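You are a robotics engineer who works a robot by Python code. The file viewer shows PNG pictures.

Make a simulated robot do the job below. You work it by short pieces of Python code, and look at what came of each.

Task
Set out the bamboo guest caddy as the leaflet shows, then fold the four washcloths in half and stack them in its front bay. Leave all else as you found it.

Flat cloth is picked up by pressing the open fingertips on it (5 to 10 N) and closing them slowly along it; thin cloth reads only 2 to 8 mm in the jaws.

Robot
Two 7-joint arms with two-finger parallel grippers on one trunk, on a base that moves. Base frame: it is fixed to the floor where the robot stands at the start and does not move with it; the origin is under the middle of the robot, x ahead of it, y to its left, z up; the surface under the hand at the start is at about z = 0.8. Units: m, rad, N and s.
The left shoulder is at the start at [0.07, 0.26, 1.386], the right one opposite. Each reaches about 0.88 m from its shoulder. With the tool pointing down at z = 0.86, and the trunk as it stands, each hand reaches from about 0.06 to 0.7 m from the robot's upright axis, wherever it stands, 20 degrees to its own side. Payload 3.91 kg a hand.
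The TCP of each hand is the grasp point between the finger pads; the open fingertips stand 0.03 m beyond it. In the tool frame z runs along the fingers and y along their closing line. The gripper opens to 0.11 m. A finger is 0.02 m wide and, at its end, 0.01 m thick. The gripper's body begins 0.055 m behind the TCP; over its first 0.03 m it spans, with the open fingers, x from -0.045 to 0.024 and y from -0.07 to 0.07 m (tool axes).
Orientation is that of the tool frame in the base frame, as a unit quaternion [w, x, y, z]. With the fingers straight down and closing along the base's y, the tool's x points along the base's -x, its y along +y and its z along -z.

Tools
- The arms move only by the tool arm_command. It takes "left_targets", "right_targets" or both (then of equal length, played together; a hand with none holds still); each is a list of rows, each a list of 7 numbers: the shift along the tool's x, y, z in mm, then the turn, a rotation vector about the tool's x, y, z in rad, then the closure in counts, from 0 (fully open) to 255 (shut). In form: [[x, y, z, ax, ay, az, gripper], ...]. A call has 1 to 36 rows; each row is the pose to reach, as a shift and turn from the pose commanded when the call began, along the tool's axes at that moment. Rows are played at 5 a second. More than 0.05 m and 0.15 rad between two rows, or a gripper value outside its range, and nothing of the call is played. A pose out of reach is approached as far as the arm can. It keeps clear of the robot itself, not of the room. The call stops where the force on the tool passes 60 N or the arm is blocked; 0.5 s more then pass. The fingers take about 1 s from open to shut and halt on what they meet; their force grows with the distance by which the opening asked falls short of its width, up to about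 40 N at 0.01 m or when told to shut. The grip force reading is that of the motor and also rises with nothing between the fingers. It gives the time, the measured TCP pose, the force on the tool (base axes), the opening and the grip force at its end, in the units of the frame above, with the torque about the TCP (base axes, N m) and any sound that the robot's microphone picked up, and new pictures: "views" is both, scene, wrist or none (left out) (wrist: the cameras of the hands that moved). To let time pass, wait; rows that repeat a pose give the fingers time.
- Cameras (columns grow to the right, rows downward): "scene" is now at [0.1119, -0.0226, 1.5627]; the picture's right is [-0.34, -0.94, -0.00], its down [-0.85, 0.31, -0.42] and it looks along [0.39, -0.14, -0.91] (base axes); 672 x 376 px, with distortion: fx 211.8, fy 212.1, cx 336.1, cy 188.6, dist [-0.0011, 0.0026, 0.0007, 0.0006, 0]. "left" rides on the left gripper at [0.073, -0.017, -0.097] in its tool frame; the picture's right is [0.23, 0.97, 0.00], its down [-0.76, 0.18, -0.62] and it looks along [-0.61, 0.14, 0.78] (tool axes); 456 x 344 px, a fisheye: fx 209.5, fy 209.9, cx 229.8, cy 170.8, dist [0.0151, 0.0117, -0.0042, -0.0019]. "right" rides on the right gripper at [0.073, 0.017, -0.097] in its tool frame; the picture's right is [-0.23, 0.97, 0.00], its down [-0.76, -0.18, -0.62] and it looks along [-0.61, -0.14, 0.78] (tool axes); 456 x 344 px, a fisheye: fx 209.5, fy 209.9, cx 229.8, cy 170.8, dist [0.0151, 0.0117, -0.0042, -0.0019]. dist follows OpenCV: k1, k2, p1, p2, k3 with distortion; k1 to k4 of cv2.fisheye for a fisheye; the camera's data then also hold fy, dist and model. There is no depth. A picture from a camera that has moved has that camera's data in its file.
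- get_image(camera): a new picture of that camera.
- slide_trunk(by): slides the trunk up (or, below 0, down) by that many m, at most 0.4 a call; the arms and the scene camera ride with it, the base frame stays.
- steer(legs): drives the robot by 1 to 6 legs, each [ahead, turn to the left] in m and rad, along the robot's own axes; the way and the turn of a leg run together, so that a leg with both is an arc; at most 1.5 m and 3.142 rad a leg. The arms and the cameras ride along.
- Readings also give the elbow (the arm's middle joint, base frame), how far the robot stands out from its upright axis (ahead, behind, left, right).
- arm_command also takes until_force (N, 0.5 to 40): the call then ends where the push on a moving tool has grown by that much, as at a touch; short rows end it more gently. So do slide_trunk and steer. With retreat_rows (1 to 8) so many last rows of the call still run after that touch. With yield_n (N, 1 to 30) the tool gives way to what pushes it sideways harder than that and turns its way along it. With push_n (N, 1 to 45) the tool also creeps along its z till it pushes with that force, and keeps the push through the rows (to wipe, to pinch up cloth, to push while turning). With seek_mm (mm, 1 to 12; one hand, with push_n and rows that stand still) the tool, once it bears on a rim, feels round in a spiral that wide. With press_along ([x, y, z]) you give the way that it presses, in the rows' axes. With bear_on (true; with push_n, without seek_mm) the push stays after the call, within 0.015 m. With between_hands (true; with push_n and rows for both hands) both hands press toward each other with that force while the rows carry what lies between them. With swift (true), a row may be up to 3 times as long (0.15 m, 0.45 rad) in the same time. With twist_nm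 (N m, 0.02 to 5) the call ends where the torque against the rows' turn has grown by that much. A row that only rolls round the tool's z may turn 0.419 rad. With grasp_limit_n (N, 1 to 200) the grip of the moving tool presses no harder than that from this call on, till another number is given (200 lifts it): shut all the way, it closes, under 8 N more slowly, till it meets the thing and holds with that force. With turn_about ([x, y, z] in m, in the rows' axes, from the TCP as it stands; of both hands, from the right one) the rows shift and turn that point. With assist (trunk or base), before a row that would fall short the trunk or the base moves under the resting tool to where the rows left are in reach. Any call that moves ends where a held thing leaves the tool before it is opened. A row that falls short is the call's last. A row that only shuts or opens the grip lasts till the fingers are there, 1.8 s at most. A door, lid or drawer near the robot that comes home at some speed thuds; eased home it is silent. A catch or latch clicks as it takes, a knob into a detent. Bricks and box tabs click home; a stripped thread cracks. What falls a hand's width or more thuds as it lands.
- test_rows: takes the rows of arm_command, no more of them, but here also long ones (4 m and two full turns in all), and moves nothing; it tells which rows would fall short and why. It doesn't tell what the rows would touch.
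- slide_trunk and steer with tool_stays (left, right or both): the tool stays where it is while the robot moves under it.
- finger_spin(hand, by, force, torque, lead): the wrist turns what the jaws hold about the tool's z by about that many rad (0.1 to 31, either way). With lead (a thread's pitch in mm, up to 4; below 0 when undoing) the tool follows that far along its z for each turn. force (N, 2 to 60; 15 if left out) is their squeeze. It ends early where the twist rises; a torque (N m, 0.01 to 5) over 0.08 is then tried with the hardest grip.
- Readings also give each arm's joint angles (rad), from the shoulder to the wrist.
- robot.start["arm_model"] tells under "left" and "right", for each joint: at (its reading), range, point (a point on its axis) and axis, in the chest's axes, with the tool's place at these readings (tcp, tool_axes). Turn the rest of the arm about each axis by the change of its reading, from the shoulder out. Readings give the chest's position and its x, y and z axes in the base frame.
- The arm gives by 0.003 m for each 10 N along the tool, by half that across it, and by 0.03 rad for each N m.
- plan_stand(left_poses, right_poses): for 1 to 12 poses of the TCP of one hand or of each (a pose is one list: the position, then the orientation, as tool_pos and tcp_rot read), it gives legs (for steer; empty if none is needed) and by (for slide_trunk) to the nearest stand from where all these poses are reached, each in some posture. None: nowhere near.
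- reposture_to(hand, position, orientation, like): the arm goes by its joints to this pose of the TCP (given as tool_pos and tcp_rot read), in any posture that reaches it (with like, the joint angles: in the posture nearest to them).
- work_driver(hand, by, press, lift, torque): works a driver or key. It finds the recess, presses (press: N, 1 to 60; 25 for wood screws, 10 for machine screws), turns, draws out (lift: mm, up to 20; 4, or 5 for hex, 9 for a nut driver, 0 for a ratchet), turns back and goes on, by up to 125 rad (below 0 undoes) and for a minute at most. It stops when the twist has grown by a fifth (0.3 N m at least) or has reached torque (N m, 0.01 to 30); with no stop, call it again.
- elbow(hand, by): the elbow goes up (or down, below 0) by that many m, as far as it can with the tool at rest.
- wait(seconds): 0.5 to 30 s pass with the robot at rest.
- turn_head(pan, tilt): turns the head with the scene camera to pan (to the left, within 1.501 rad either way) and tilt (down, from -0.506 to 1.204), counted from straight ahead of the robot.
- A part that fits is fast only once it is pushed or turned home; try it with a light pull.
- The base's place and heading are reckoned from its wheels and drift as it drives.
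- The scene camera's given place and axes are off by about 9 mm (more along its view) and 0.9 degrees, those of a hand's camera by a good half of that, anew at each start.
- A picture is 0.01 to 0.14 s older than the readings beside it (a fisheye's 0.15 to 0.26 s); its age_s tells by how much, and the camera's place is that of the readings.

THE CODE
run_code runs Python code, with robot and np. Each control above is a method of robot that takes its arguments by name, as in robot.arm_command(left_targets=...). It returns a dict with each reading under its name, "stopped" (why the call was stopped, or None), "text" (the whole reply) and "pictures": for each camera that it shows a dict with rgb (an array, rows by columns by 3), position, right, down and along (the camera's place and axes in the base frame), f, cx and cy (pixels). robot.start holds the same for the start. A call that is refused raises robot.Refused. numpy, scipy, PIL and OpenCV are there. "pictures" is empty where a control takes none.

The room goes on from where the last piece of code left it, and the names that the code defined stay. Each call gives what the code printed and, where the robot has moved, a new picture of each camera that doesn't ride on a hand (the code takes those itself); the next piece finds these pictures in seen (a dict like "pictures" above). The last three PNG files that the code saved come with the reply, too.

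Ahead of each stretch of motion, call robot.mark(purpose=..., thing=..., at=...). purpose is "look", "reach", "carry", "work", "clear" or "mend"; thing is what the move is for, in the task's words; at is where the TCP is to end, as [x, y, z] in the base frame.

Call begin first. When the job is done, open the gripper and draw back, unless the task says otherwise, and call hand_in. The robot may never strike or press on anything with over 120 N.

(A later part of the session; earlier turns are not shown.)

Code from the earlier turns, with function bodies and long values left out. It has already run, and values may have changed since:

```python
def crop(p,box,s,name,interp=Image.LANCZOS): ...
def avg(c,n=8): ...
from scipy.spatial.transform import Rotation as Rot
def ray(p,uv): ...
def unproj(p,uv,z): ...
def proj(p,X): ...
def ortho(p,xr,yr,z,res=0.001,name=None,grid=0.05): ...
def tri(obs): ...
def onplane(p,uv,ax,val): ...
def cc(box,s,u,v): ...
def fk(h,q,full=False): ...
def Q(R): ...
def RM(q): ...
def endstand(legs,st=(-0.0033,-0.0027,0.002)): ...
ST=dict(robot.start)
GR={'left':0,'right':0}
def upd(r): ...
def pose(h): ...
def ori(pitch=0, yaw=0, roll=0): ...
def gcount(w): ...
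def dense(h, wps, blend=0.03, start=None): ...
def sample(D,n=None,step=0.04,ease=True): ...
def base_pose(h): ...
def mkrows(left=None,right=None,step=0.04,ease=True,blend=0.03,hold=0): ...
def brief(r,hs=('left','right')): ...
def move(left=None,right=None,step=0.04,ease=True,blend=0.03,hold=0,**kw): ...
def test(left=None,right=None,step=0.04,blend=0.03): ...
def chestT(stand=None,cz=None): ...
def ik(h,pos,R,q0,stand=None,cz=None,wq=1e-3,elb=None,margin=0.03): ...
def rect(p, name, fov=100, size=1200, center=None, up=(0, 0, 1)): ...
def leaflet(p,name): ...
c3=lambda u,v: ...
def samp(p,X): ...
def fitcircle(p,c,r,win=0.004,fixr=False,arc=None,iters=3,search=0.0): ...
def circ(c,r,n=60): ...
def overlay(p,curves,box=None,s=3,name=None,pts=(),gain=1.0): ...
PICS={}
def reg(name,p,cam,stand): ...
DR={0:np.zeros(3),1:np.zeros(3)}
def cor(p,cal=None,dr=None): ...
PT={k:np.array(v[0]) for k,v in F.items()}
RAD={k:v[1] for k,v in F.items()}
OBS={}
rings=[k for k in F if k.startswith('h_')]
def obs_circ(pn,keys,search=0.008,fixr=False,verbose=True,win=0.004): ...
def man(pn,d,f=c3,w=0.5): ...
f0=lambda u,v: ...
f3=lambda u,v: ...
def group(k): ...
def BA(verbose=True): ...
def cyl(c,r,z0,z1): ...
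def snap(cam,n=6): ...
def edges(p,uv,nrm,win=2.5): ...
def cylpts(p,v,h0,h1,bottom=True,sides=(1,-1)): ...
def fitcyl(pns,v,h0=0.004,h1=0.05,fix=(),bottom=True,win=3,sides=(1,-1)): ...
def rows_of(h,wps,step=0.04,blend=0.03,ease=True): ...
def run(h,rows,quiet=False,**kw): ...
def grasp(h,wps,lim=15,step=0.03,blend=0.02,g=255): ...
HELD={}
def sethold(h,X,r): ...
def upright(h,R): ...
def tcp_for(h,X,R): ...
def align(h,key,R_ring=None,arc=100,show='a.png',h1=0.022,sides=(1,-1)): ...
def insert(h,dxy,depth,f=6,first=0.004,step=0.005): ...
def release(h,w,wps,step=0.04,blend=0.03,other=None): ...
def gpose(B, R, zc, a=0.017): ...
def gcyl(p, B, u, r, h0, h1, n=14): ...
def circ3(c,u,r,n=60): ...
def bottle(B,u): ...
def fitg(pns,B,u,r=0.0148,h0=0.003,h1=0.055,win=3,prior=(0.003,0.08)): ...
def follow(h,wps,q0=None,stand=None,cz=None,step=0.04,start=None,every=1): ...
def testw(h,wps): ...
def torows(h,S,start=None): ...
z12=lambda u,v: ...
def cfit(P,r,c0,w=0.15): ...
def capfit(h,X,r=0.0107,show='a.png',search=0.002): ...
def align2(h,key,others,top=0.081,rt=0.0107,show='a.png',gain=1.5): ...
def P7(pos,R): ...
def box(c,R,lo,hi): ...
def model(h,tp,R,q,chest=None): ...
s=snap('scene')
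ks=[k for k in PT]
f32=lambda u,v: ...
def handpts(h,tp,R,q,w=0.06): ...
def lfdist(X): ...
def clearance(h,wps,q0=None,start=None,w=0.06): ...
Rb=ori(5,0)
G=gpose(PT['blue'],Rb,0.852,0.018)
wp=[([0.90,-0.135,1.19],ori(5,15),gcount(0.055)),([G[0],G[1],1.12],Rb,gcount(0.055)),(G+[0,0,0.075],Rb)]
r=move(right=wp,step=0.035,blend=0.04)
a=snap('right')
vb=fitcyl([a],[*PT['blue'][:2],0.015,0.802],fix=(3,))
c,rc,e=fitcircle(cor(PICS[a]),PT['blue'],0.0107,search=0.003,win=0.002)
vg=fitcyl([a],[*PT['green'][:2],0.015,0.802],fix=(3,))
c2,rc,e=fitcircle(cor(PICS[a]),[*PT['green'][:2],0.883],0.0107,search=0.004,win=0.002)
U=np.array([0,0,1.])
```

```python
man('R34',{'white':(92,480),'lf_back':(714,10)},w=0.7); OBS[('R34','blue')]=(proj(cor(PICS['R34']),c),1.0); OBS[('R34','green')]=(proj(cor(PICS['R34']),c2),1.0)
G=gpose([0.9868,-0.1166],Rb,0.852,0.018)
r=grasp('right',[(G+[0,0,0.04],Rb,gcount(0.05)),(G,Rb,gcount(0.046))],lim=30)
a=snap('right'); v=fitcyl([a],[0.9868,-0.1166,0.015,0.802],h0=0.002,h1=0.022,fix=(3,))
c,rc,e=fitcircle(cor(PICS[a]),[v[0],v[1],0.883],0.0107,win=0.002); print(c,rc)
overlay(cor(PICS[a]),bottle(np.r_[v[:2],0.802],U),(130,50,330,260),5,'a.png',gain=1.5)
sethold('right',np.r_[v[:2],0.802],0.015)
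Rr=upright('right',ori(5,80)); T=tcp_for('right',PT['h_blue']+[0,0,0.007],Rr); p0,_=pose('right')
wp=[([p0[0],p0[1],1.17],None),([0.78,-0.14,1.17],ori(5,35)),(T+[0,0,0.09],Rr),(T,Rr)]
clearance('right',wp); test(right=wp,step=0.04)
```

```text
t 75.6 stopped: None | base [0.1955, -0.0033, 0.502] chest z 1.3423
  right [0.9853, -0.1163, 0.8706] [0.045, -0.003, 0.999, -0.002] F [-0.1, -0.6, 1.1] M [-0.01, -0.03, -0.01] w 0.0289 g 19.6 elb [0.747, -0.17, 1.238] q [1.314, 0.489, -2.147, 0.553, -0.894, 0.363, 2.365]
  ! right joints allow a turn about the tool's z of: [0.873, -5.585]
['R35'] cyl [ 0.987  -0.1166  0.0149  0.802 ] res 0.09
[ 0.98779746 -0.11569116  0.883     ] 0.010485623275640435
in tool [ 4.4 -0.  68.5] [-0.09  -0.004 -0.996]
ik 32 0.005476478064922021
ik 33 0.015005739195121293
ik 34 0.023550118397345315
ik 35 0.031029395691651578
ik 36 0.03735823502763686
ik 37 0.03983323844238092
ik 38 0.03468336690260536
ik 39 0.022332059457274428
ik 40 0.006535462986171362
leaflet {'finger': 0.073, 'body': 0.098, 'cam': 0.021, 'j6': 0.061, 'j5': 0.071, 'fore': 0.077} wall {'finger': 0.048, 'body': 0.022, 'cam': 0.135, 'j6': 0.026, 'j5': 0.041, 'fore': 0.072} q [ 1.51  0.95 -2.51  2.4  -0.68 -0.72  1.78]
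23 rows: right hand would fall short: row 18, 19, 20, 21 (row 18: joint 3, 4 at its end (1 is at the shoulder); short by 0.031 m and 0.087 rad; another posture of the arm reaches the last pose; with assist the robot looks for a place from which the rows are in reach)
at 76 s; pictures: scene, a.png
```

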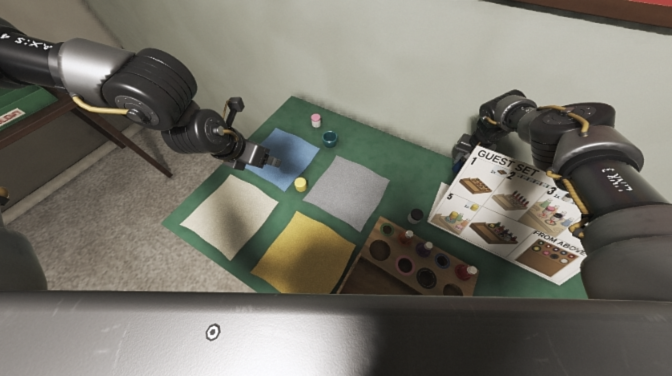

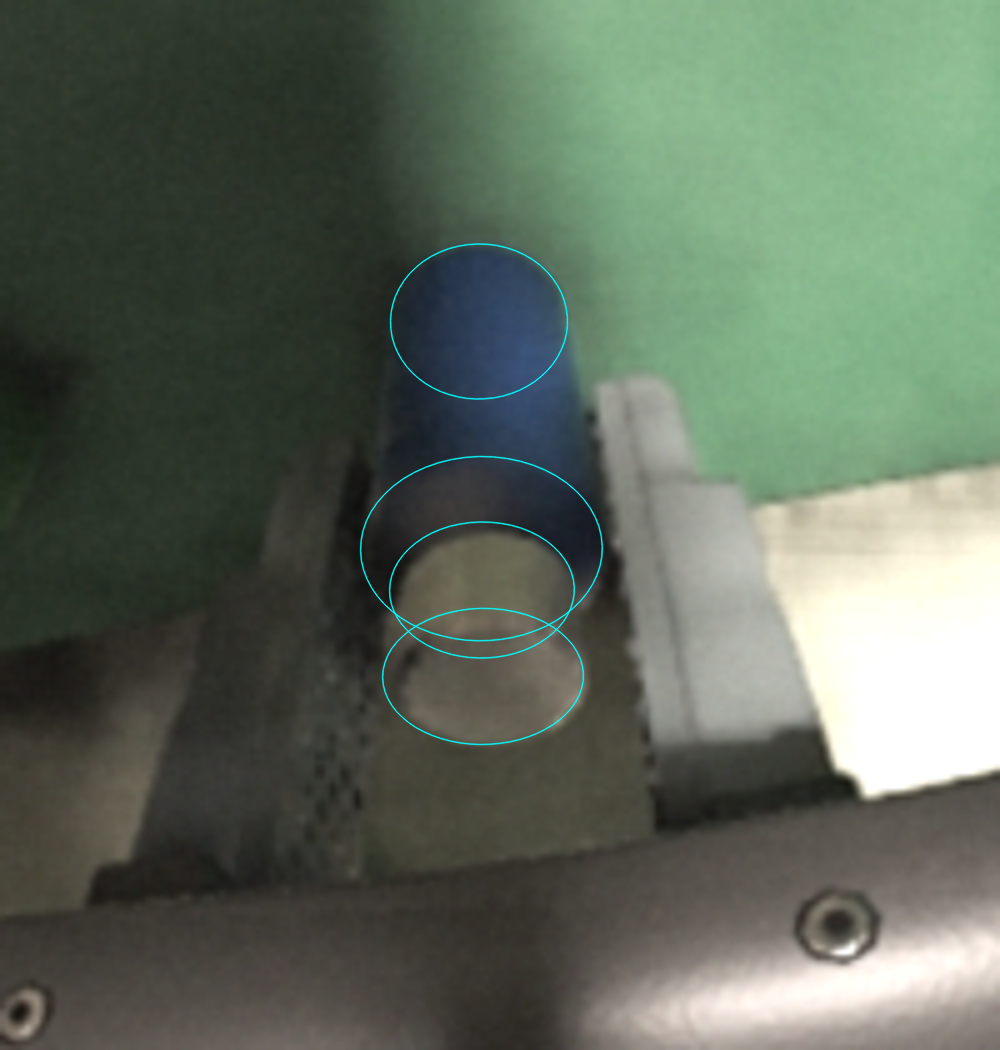

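```python
_hp=handpts
def handpts(h,tp,R,q,w=0.06):
    D=_hp(h,tp,R,q,w)
    if GR[h]>250 and h in HELD: D['held']=circ3(tp+R@HELD[h]['off'],R@HELD[h]['up'],HELD[h]['r'],12)
    return D
wp=[([p0[0],p0[1],1.18],None),([0.79,-0.14,1.18],ori(5,35)),([0.675,-0.16,1.0],ori(5,68)),(T+[0.004,0,0.035],Rr),(T,Rr)]
clearance('right',wp); t=test(right=wp,step=0.04)
if 'every row' in t['text']:
    robot.mark(purpose='carry',thing='the blue bottle',at=list(T-[0,0,0.03]))
    r=move(right=wp,blend=0.035,hold=1)
    if not r['stopped']:
        a,c,v=align('right','h_blue'); print(T-pose('right')[0]); crop(PICS[a],(0,0,456,344),3,'b.png')
```

```text
leaflet {'finger': 0.062, 'body': 0.086, 'cam': 0.021, 'j6': 0.061, 'j5': 0.071, 'fore': 0.078, 'held': 0.045} wall {'finger': 0.048, 'body': 0.022, 'cam': 0.135, 'j6': 0.026, 'j5': 0.041, 'fore': 0.072, 'held': 0.046} q [ 1.36  1.03 -2.26  2.4  -0.86 -0.72  1.8 ]
23 rows: every row is in reach
t 80.6 stopped: None | base [0.1955, -0.0033, 0.502] chest z 1.3414
  right [0.5863, -0.1645, 0.9086] [0.035, -0.641, 0.766, 0.027] F [-0.2, 0.1, -0.6] M [-0.02, -0.03, 0.0] w 0.0286 g 26.8 elb [0.712, -0.37, 1.272] q [1.326, 1.038, -2.203, 2.403, -0.909, -0.71, 1.819]
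  ! right joints allow a turn about the tool's z of: [1.222, -4.712]
code18:18: RuntimeWarning: invalid value encountered in arccos
  x,y,r,z0=v; o=p['position']; d=o[:2]-[x,y]; D=np.linalg.norm(d); a0=np.arctan2(d[1],d[0]); da=np.arccos(min(r/D,1))
['R36'] cyl [ 0.5864 -0.1615  0.0154  0.84  ] res 0.19
R36 ring-PT [-2.9 -2.1  0. ] e 0.08 | held-pred [-0.4  1.4] | ring-held [-2.6 -3.7]
[-0.00027631 -0.00027556  0.00030748]
at 81 s; pictures: scene, a.png, b.png
```

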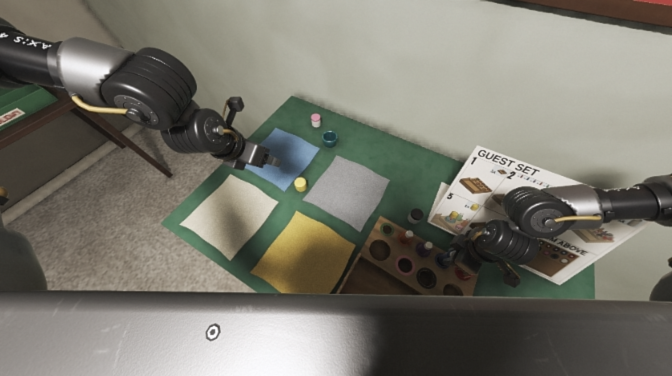

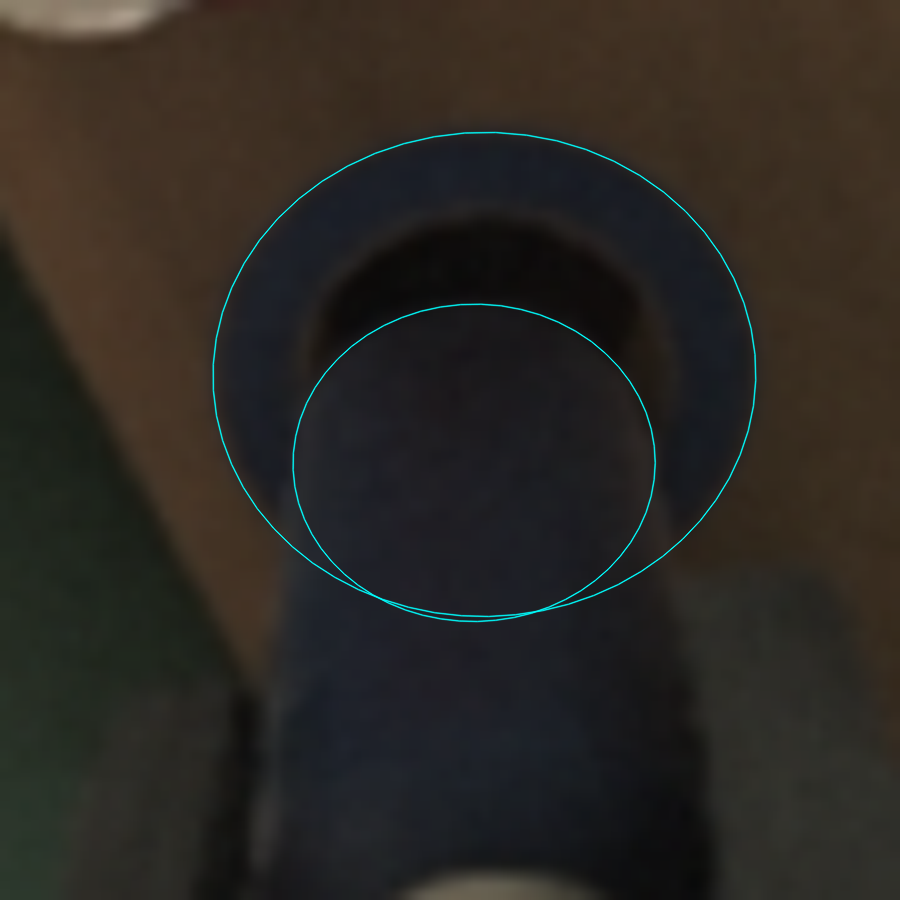

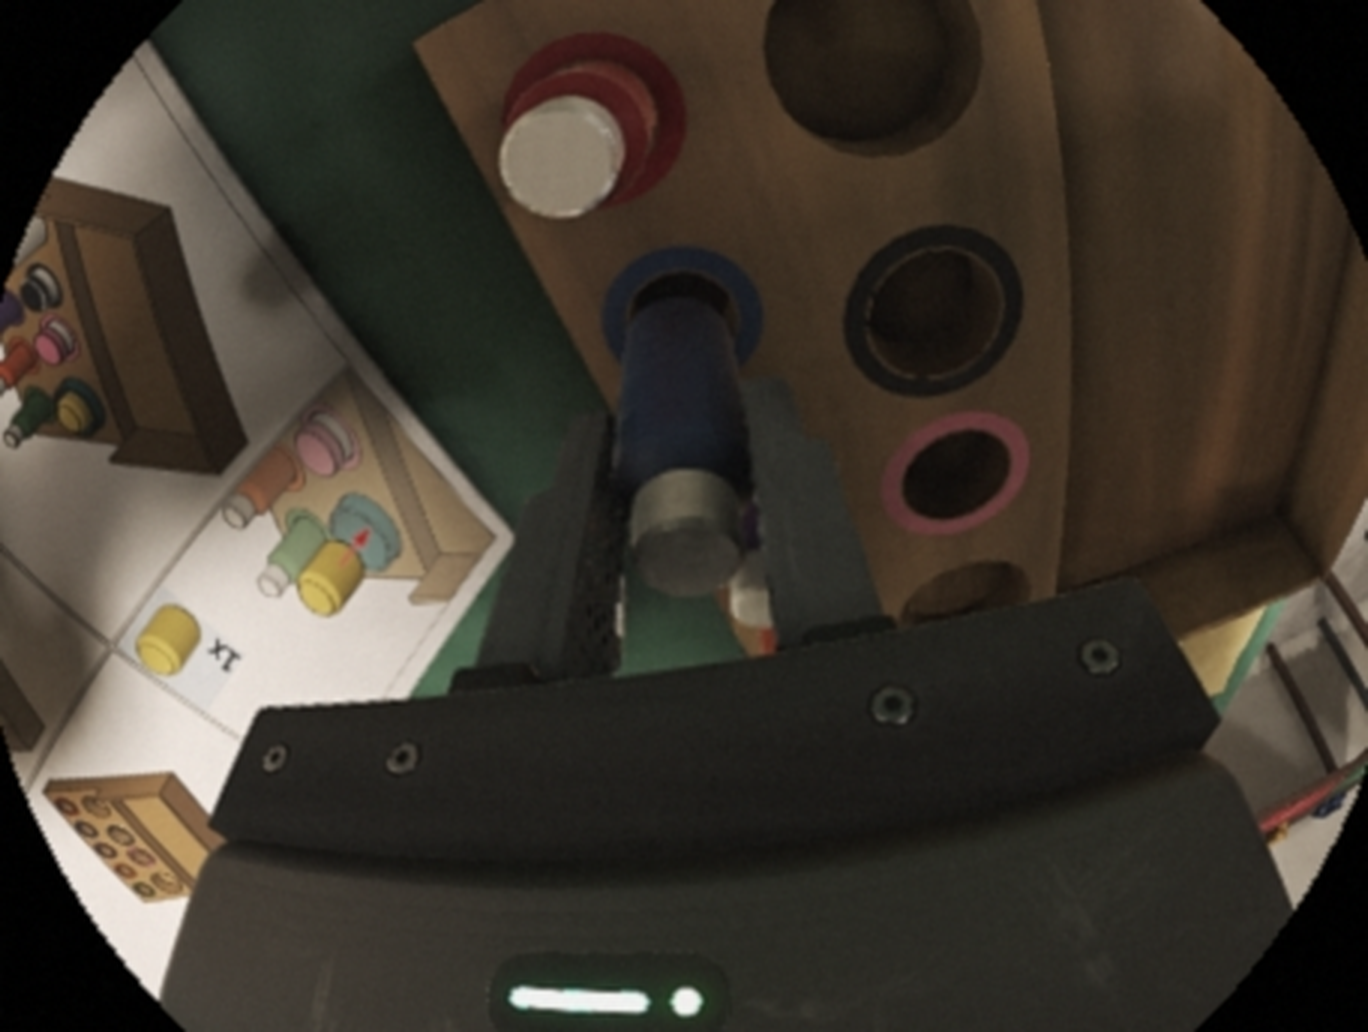

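```python
obs_circ(a,['h_black','h_pink'],search=0.004)
p=cor(PICS[a]); OBS[(a,'h_blue')]=(proj(p,c),0.7)
tp,R=pose('right'); B=tp+R@HELD['right']['off']; u=R@HELD['right']['up']
cc_,rc,e=fitcircle(p,B+u*0.081,0.0105,win=0.002); print((cc_-B-u*0.081)*1000,rc)
q=dict(p); q['rgb']=(255*(p['rgb']/255.)**0.6*1.5).clip(0,255).astype(np.uint8); q.pop('_f',None)
overlay(q,[circ(B,0.015),circ(c,0.0156),circ3(B+u*0.081,u,0.0105)],(180,70,280,210),8,'a.png');
```

```text
R36 h_black [-1.  -3.5  0. ] 29.2 0.07
R36 h_pink [-1.1 -5.5  0. ] 29.4 0.08
[-5.23964490e-01  1.03193656e+00 -5.55111512e-14] 0.010619345474124233
at 81 s; pictures: a.png
```

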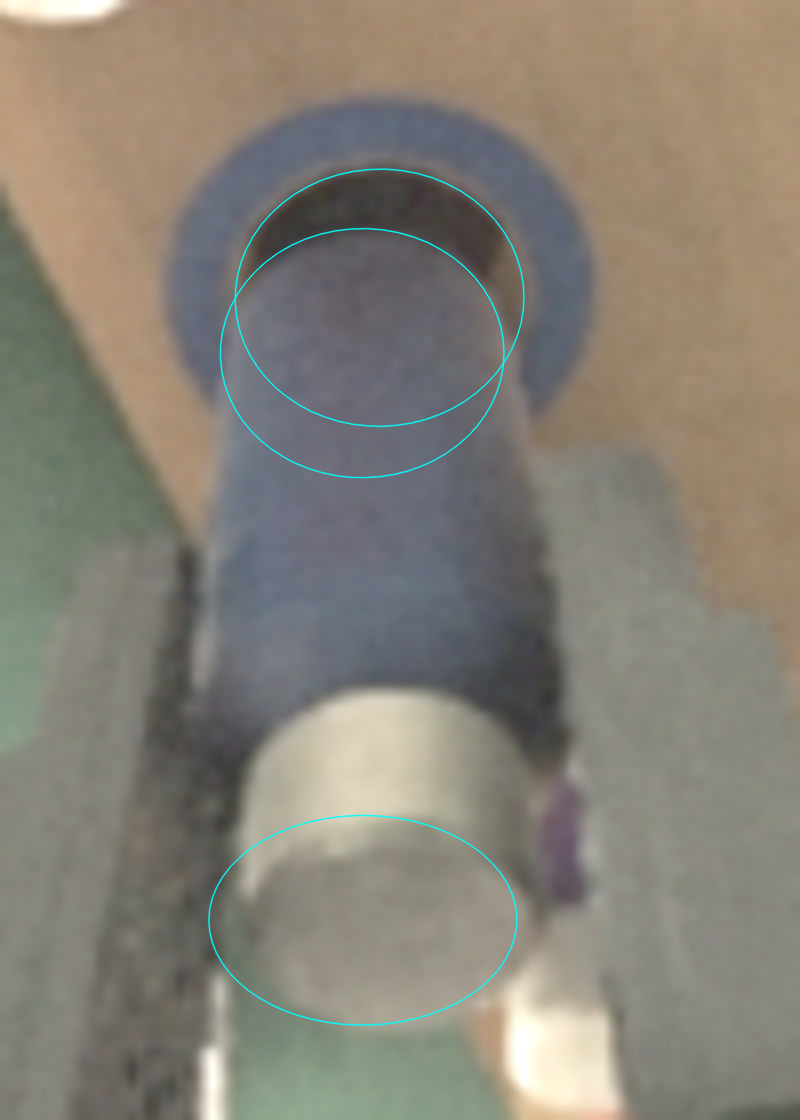

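```python
for k in ['h_black','h_pink','h_blue']: OBS.pop((a,k),None)
r=upd(robot.wait(seconds=0.5)); brief(r,['right'])
a,c,v=align('right','h_blue'); obs_circ(a,['h_black','h_pink'],search=0.004); print(PICS[a]['position'],PICS['R36']['position'],PICS[a]['age_s'])
```

```text
t 81.1 stopped: None | base [0.1955, -0.0033, 0.502] chest z 1.3414
  right [0.5864, -0.1645, 0.9089] [0.034, -0.641, 0.766, 0.027] F [-0.1, 0.0, -0.6] M [0.0, -0.01, 0.0] w 0.0286 g 27.9 elb [0.712, -0.371, 1.272] q [1.326, 1.04, -2.203, 2.405, -0.909, -0.709, 1.819]
['R37'] cyl [ 0.5865 -0.1614  0.0154  0.8403] res 0.13
R37 ring-PT [-1.8  0.1  0. ] e 0.13 | held-pred [-0.3  1.7] | ring-held [-1.7 -1.7]
R37 h_black [-1.9  0.5  0. ] 30.2 0.06
R37 h_pink [-2.   0.6  0. ] 30.3 0.09
[ 0.5542 -0.2411  0.9979] [ 0.5541 -0.2412  0.9977] 0.231
at 81 s; pictures: scene, a.png
```

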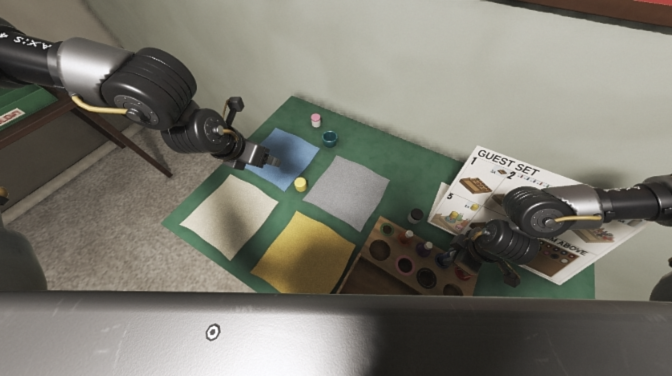

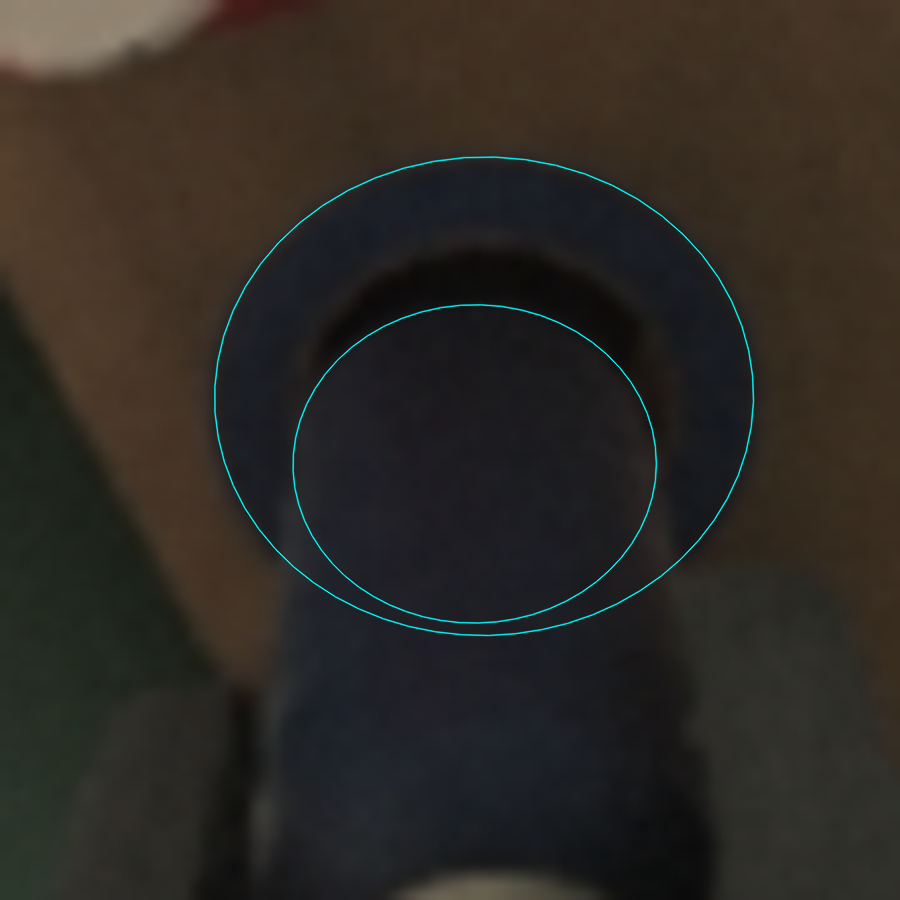

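```python
RAD.update({k:0.0237 for k in ['h_green','h_purple','h_blue','h_red']}); RAD['h_black']=0.0301; RAD['h_pink']=0.0303; RAD['h_white']=0.029
robot.mark(purpose='carry',thing='the blue bottle',at=list(T-[0,0,0.03]))
r=insert('right',(-0.0017,-0.0009),0.037,f=5,first=0.002)
a=snap('right'); overlay(cor(PICS[a]),[],(130,50,330,260),5,'a.png',gain=2);
```

```text
t 83.3 stopped: stopped in row 8 (right hand): the force on the tool changed by as much as was asked; the commanded pose now lies on the row's line, as far along as the tool got | base [0.1955, -0.0033, 0.502] chest z 1.3413
  right [0.585, -0.1649, 0.8784] [0.034, -0.641, 0.766, 0.029] F [-0.3, 0.3, 0.1] M [0.03, -0.01, -0.01] w 0.0286 g 26.8 elb [0.706, -0.3729, 1.251] q [1.222, 1.035, -2.178, 2.318, -0.812, -0.733, 1.7]
  ! right joints allow a turn about the tool's z of: [1.222, -4.712]
  ! stopped in row 8 (right hand): the force on the tool changed by as much as was asked; the commanded pose now lies on the row's line, as far along as the tool got
bottom now [ 0.5853 -0.1632  0.8098]
at 83 s; pictures: scene, a.png
```

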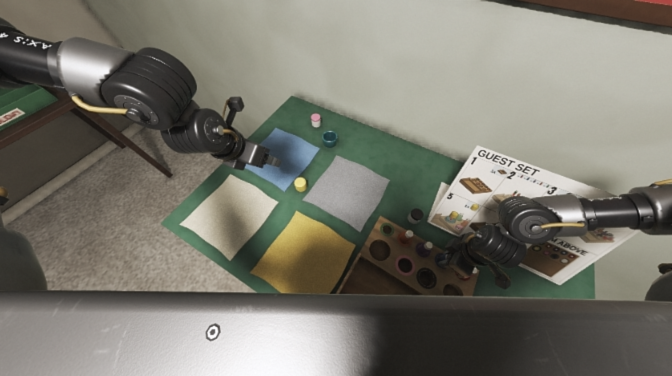

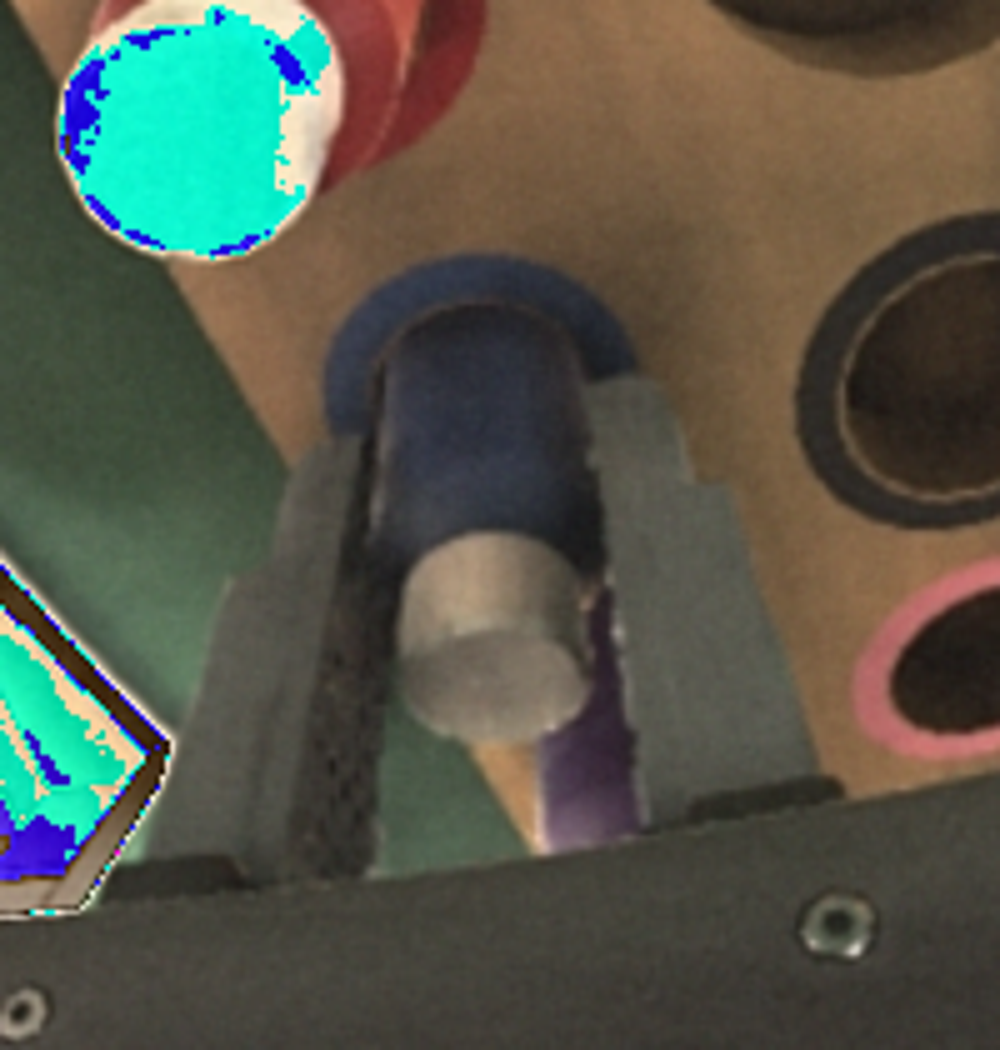

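```python
p0,R0_=pose('right')
Rb=ori(4,0); G=gpose([0.9778,-0.2118],Rb,0.852,0.018)
wp=[(p0+[0.002,0,0.06],None),([0.675,-0.175,1.0],ori(5,62),gcount(0.055)),([0.79,-0.195,1.14],ori(5,30)),([0.985,-0.212,1.14],Rb),([0.985,-0.212,0.975],Rb),(G+[0.003,0,0.07],Rb)]
GR['right']=gcount(0.046)
clearance('right',wp+[(G,Rb)]); t=test(right=wp+[(G,Rb)])
if 'every row' in t['text']:
    robot.mark(purpose='reach',thing='the green bottle',at=list(G))
    GR['right']=gcount(0.046); rows=[[0,0,0,0,0,0,GR['right']]]+rows_of('right',wp,0.038,0.035); rows+=[rows[-1]]*2
    r=run('right',rows)
    a=snap('right'); print(a)
    c,rc,e=fitcircle(cor(PICS[a]),[0.9778,-0.2118,0.883],0.0107,search=0.003,win=0.002); print(c,rc)
    overlay(cor(PICS[a]),bottle(np.r_[c[:2],0.802],U),(0,0,456,344),3,'a.png',gain=1.6)
```

```text
leaflet {'finger': 0.043, 'body': 0.079, 'cam': 0.023, 'j6': 0.055, 'j5': 0.054, 'fore': 0.06} wall {'finger': 0.049, 'body': 0.022, 'cam': 0.133, 'j6': 0.022, 'j5': 0.042, 'fore': 0.074} q [ 1.33  0.7  -2.15  0.71 -0.85  0.34  2.3 ]
22 rows: every row is in reach
t 88.5 stopped: None | base [0.1955, -0.0033, 0.502] chest z 1.3393
  right [0.9787, -0.2113, 0.9415] [0.036, -0.001, 0.999, -0.001] F [-0.3, 0.0, -0.1] M [0.0, -0.03, 0.0] w 0.0546 g 0.0 elb [0.752, -0.278, 1.308] q [1.52, 0.794, -2.164, 0.923, -0.972, 0.283, 2.323]
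  ! right joints allow a turn about the tool's z of: [1.047, -5.585]
R39
[ 0.97824826 -0.21169891  0.883     ] 0.01044949619125116
at 89 s; pictures: scene, a.png
```

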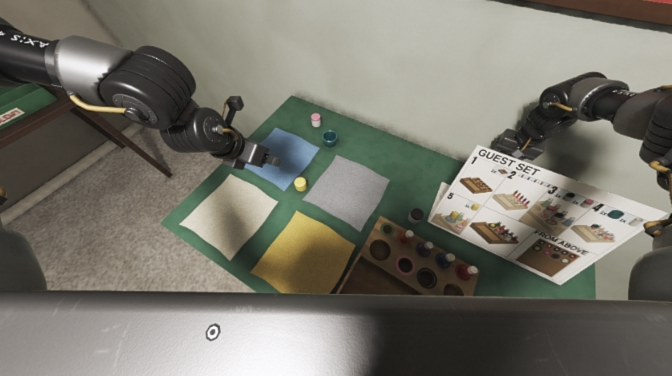

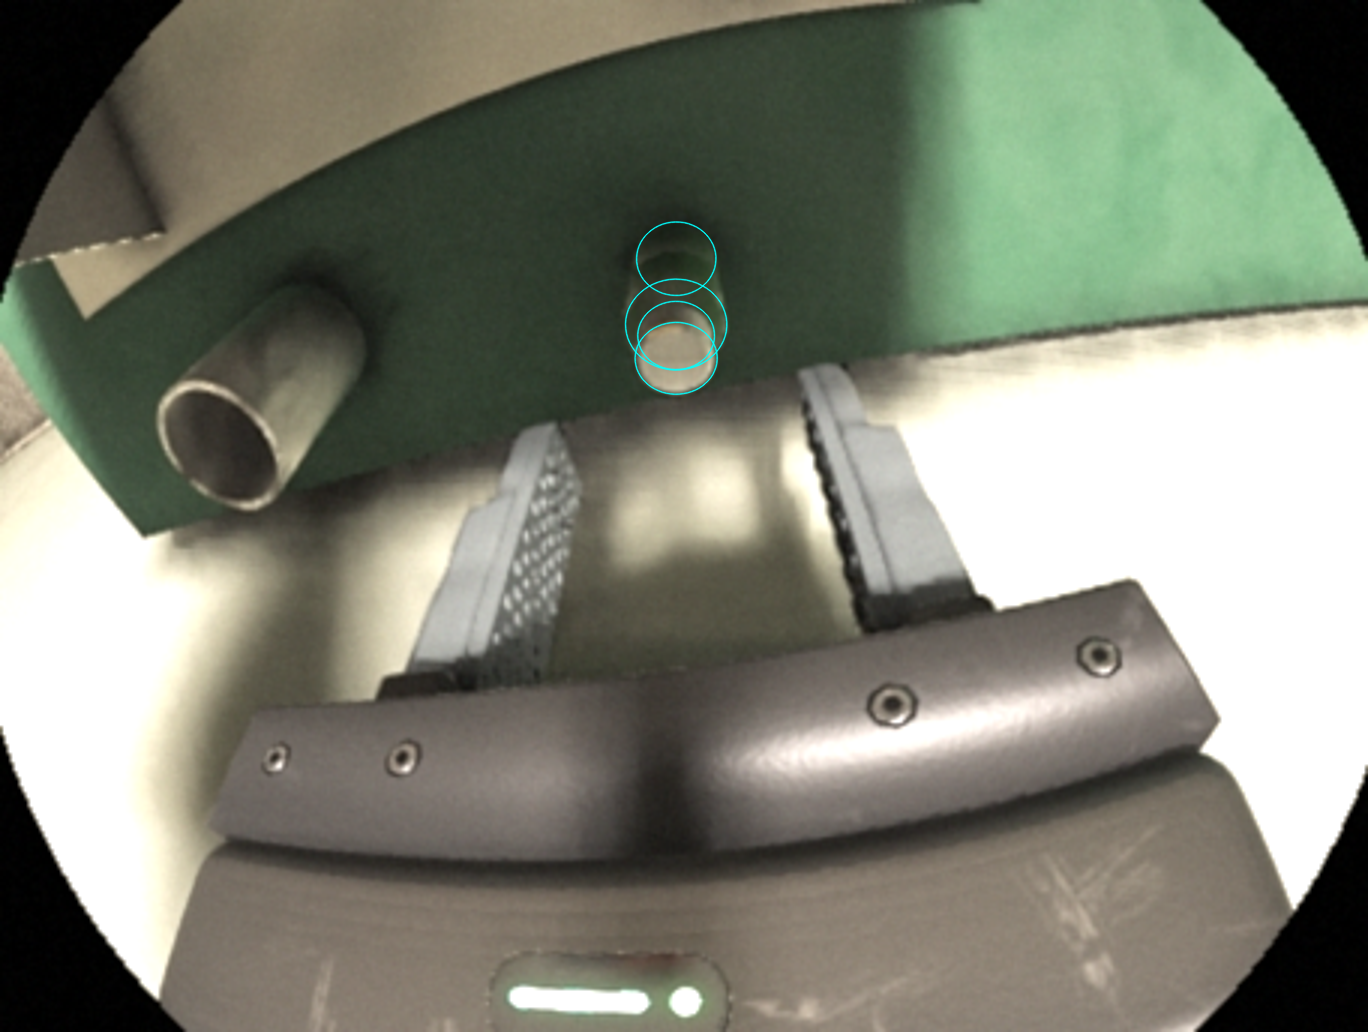

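```python
p=cor(PICS['R39']); OBS[('R39','green')]=(proj(p,c),1.0); man('R39',{'white':(217,444)},w=0.7)
print('gussets',unproj(cor(PICS['R34']),c3(468,52),0.805),unproj(p,c3(165,233),0.805))
G=gpose([0.9781,-0.2117],Rb,0.852,0.018)
r=grasp('right',[(G+[0,0,0.04],Rb,gcount(0.05)),(G,Rb,gcount(0.046))],lim=30)
a,c=capfit('right',[0.9781,-0.2117,0.883],show='b.png')
if 0.026<ST['right_width']<0.031:
    sethold('right',[0.9783,-0.2117,0.802],0.015)
    Rr=upright('right',ori(4,80)); T=tcp_for('right',PT['h_green']+[-0.0015,0,0.007],Rr); p0,_=pose('right')
    wp=[([0.985,p0[1],0.97],None),([0.985,p0[1],1.18],None),([0.79,-0.10,1.18],ori(4,40)),(T+[0.03,-0.01,0.11],ori(4,75)),(T+[0,0,0.04],Rr),(T,Rr)]
    clearance('right',wp); t=test(right=wp,step=0.04)
    if 'every row' in t['text']:
        robot.mark(purpose='carry',thing='the green bottle',at=list(T-[0,0,0.03]))
        r=move(right=wp,blend=0.035,hold=2)
        if not r['stopped']:
            a,c,v=align('right','h_green'); print(T-pose('right')[0]); obs_circ(a,['h_teal','h_pink'],search=0.004); crop(PICS[a],(0,0,456,344),3,'c.png')
```

```text
gussets [ 0.88853841 -0.16666056  0.805     ] [ 0.88818103 -0.41862006  0.805     ]
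t 91.2 stopped: None | base [0.1955, -0.0033, 0.502] chest z 1.3393
  right [0.9768, -0.2118, 0.8701] [0.038, -0.001, 0.999, 0.002] F [-0.1, 0.0, 0.0] M [0.0, -0.02, -0.01] w 0.0286 g 28.0 elb [0.748, -0.252, 1.252] q [1.333, 0.712, -2.136, 0.731, -0.853, 0.326, 2.297]
  ! right joints allow a turn about the tool's z of: [1.396, -5.585]
R40 cap [ 0.9803 -0.2111  0.883 ] 0.0099 0.18
in tool [ 3.7 -0.2 68. ] [-0.076  0.004 -0.997]
leaflet {'finger': 0.073, 'body': 0.098, 'cam': 0.023, 'j6': 0.056, 'j5': 0.069, 'fore': 0.079, 'held': 0.046} wall {'finger': 0.049, 'body': 0.022, 'cam': 0.134, 'j6': 0.023, 'j5': 0.042, 'fore': 0.075, 'held': 0.047} q [ 1.42  0.42 -2.1   2.15 -1.07 -0.48  2.33]
25 rows: every row is in reach
t 96.8 stopped: None | base [0.1955, -0.0033, 0.502] chest z 1.3434
  right [0.595, 0.0283, 0.9097] [0.025, -0.64, 0.767, 0.026] F [-0.1, 0.0, -0.6] M [-0.01, -0.01, 0.0] w 0.0286 g 27.5 elb [0.753, -0.126, 1.289] q [1.468, 0.387, -2.183, 2.142, -0.984, -0.463, 2.328]
  ! right joints allow a turn about the tool's z of: [0.698, -5.411]
['R41'] cyl [0.5942 0.0317 0.0153 0.8416] res 0.16
R41 ring-PT [-1.3  0.7  0. ] e 0.11 | held-pred [-0.7  2.1] | ring-held [-0.1 -2.6]
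[-0.00136946 -0.00143037 -0.00134695]
R41 h_teal [-1.6  0.9  0. ] 34.2 0.09
R41 h_pink [-1.4  1.6  0. ] 29.5 0.28
at 97 s; pictures: scene, b.png, a.png, c.png
```

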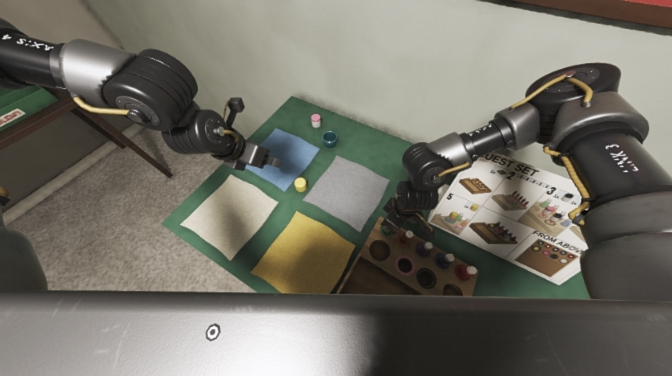

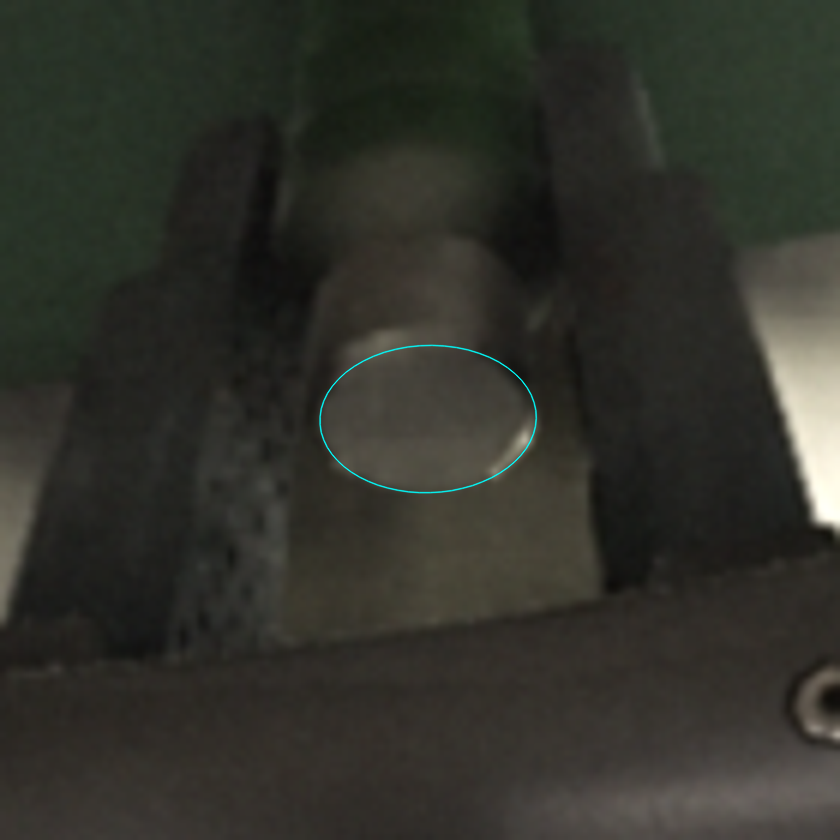

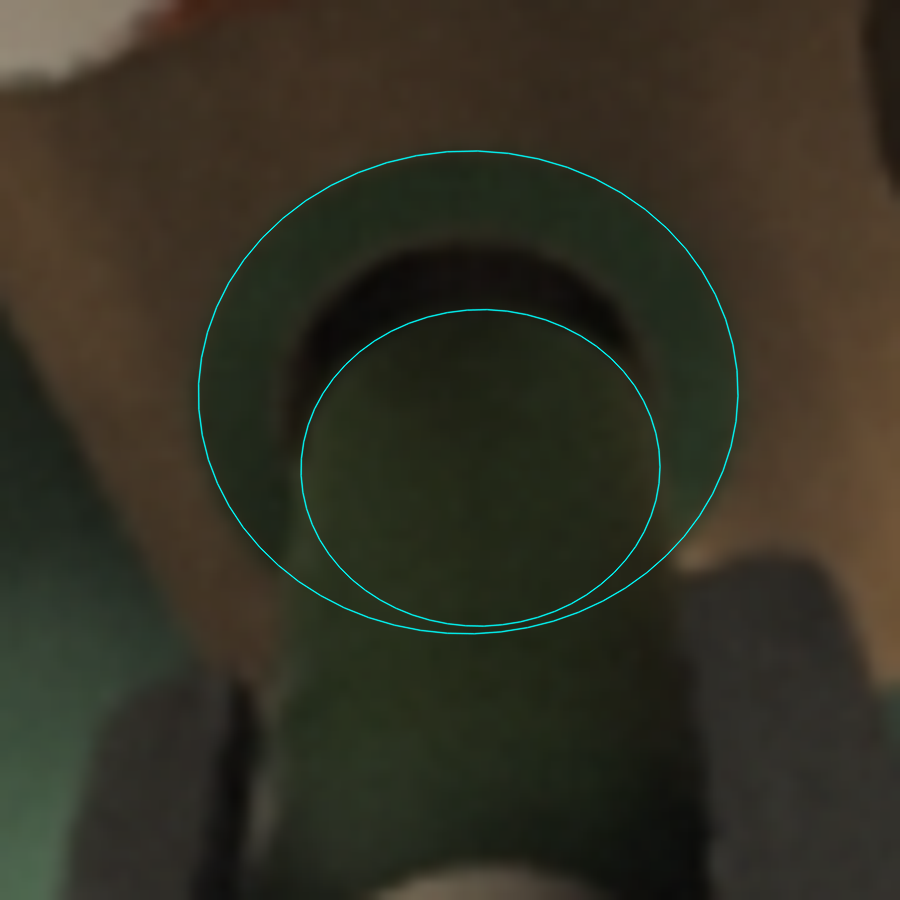

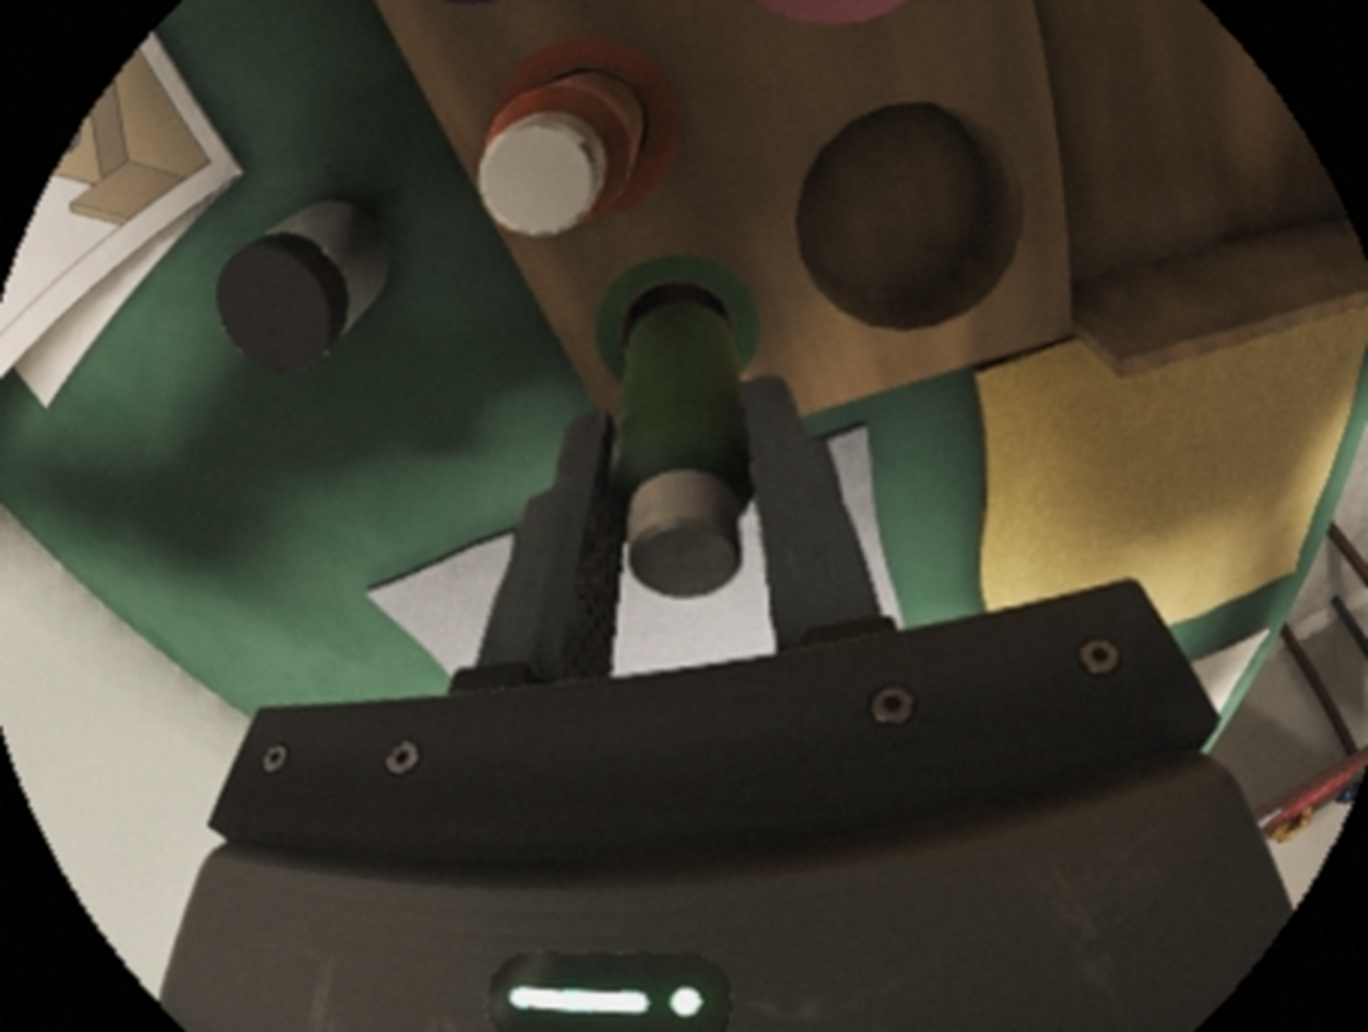

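```python
OBS.pop((a,'h_pink')); OBS[(a,'h_green')]=(proj(cor(PICS[a]),c),0.7)
r=insert('right',(0.0001,-0.0019),0.038,f=5,first=0.002)
a=snap('right'); overlay(cor(PICS[a]),[],(130,50,330,260),5,'a.png',gain=1.8);
```

```text
t 99.1 stopped: stopped in row 9 (right hand): the force on the tool changed by as much as was asked; the commanded pose now lies on the row's line, as far along as the tool got | base [0.1955, -0.0033, 0.502] chest z 1.3433
  right [0.5952, 0.0265, 0.8774] [0.024, -0.64, 0.767, 0.027] F [-0.4, 0.4, 0.2] M [0.0, 0.0, -0.01] w 0.0286 g 28.0 elb [0.748, -0.132, 1.26] q [1.388, 0.394, -2.192, 2.063, -0.942, -0.499, 2.239]
  ! right joints allow a turn about the tool's z of: [0.698, -5.236]
  ! stopped in row 9 (right hand): the force on the tool changed by as much as was asked; the commanded pose now lies on the row's line, as far along as the tool got
bottom now [0.5949 0.0278 0.8093]
at 99 s; pictures: scene, a.png
```

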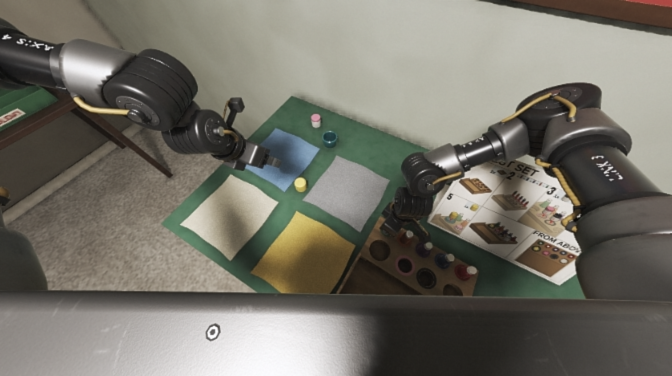

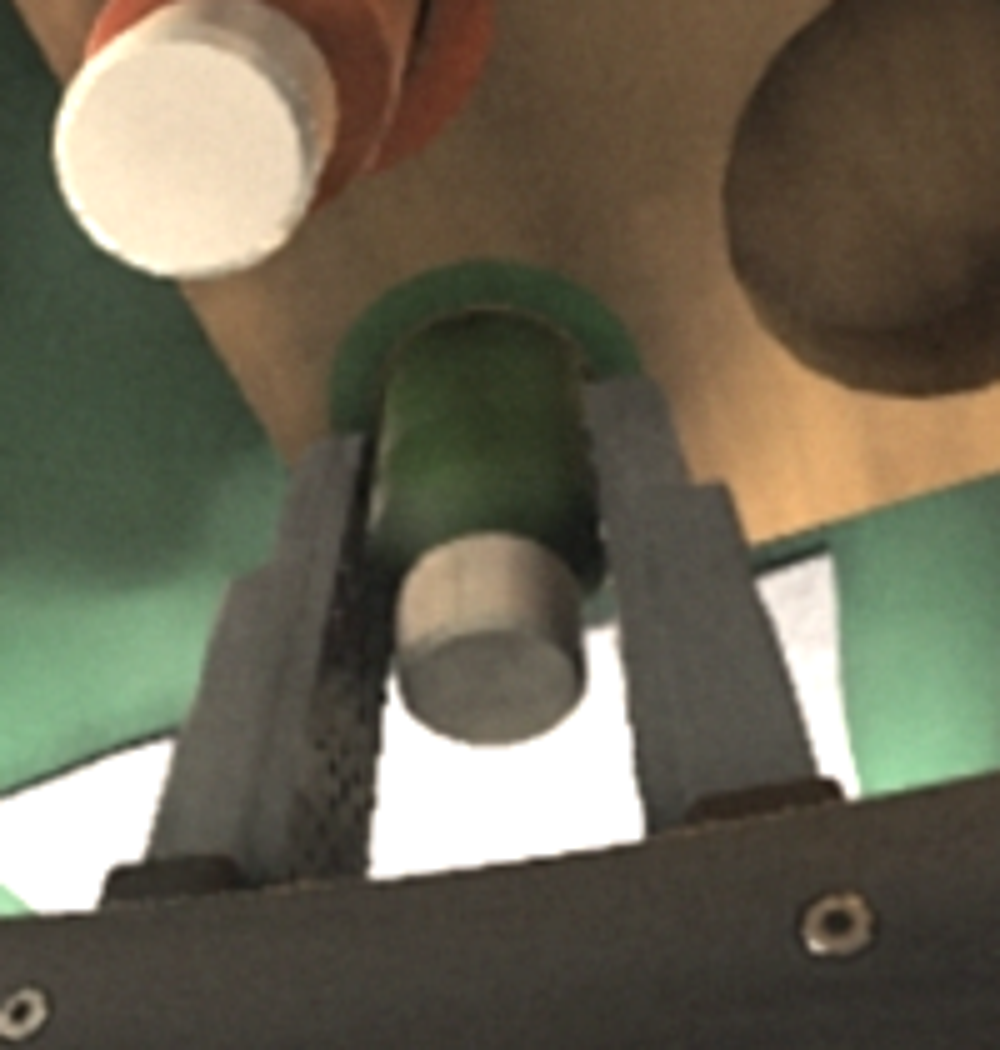

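```python
for pn in ['R34','R39','R2']:
    p=cor(PICS[pn]); c,rr,e=fitcircle(p,PT['white'],0.027,search=0.004,win=0.003); print(pn,c.round(4),rr,e)
for k in [('R2','lf_TR'),('L1','orange'),('L1','purple'),('L1','blue'),('L1','pink')]: OBS[k]=(OBS[k][0],0.15)
BA(False); print(PT['white'],PT['lf_TL'],PT['lf_TR'])
vw=fitcyl(['R39','R34'],[*PT['white'][:2],0.028,0.802],h0=0.01,h1=0.075,fix=(3,),bottom=False)
overlay(cor(PICS['R39']),cyl(vw,vw[2],0.802,PT['white'][2]),(40,80,140,180),9,'a.png',gain=1.6)
p0,R0_=pose('right')
Rb=ori(4,0); G=np.array([PT['white'][0]-0.001,PT['white'][1],0.89]); print(G)
GR['right']=gcount(0.046)
wp=[(p0+[0.0,0,0.065],None),([0.67,-0.05,1.03],ori(4,60),gcount(0.07)),([0.79,-0.22,1.14],ori(4,28),gcount(0.08)),([0.982,G[1],1.14],Rb),([0.982,G[1],0.975],Rb),(G+[0.012,0,0.055],Rb)]
clearance('right',wp+[(G,Rb)],w=0.08); t=test(right=wp+[(G,Rb)])
```

```text
R34 [ 0.9592 -0.3807  0.8899] 0.027711608736966216 0.00023075345654617333
R39 [ 0.9595 -0.3677  0.8899] 0.0257617330004886 0.0002067441158016178
R2 [ 0.9601 -0.3759  0.8899] 0.02806826090407081 0.00013307895262182606
scene [ 4.9 -3.5 -3.1] [-0.29 -0.76 -0.55]
left [ 1.2 -4.3  3.7] [-0.02 -0.43 -0.01]
right [0.9 0.8 0.4] [0.21 0.25 0.23]
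drift {0: [-3.9, 0.3, 1.2], 1: [0.1, 1.0, 3.7]} z [0.8057 0.8328]
L1 rms 0.82 [('orange', np.float64(2.0)), ('purple', np.float64(1.4)), ('blue', np.float64(1.6)), ('green', np.float64(1.5)), ('pink', np.float64(1.2))]
L0 rms 0.5 [('wht_FR', np.float64(1.0))]
R2 rms 1.31 [('lf_TR', np.float64(2.5))]
L2 rms 0.7 [('lf_back', np.float64(1.4))]
R34 rms 0.81 [('white', np.float64(1.1)), ('lf_back', np.float64(1.1))]
[ 0.96334774 -0.37695061  0.87863346] [ 0.85440638 -0.08525846  1.06536142] [ 0.85588351 -0.50431988  1.06442562]
['R39', 'R34'] cyl [ 0.9604 -0.3655  0.026   0.802 ] res 0.17
[ 0.96234774 -0.37695061  0.89      ]
leaflet {'finger': 0.044, 'body': 0.092, 'cam': 0.018, 'j6': 0.042, 'j5': 0.054, 'fore': 0.066} wall {'finger': 0.052, 'body': 0.025, 'cam': 0.136, 'j6': 0.027, 'j5': 0.049, 'fore': 0.084} q [ 1.33  0.95 -2.23  0.69 -0.77  0.47  2.1 ]
25 rows: every row is in reach
at 99 s; pictures: scene, a.png
```

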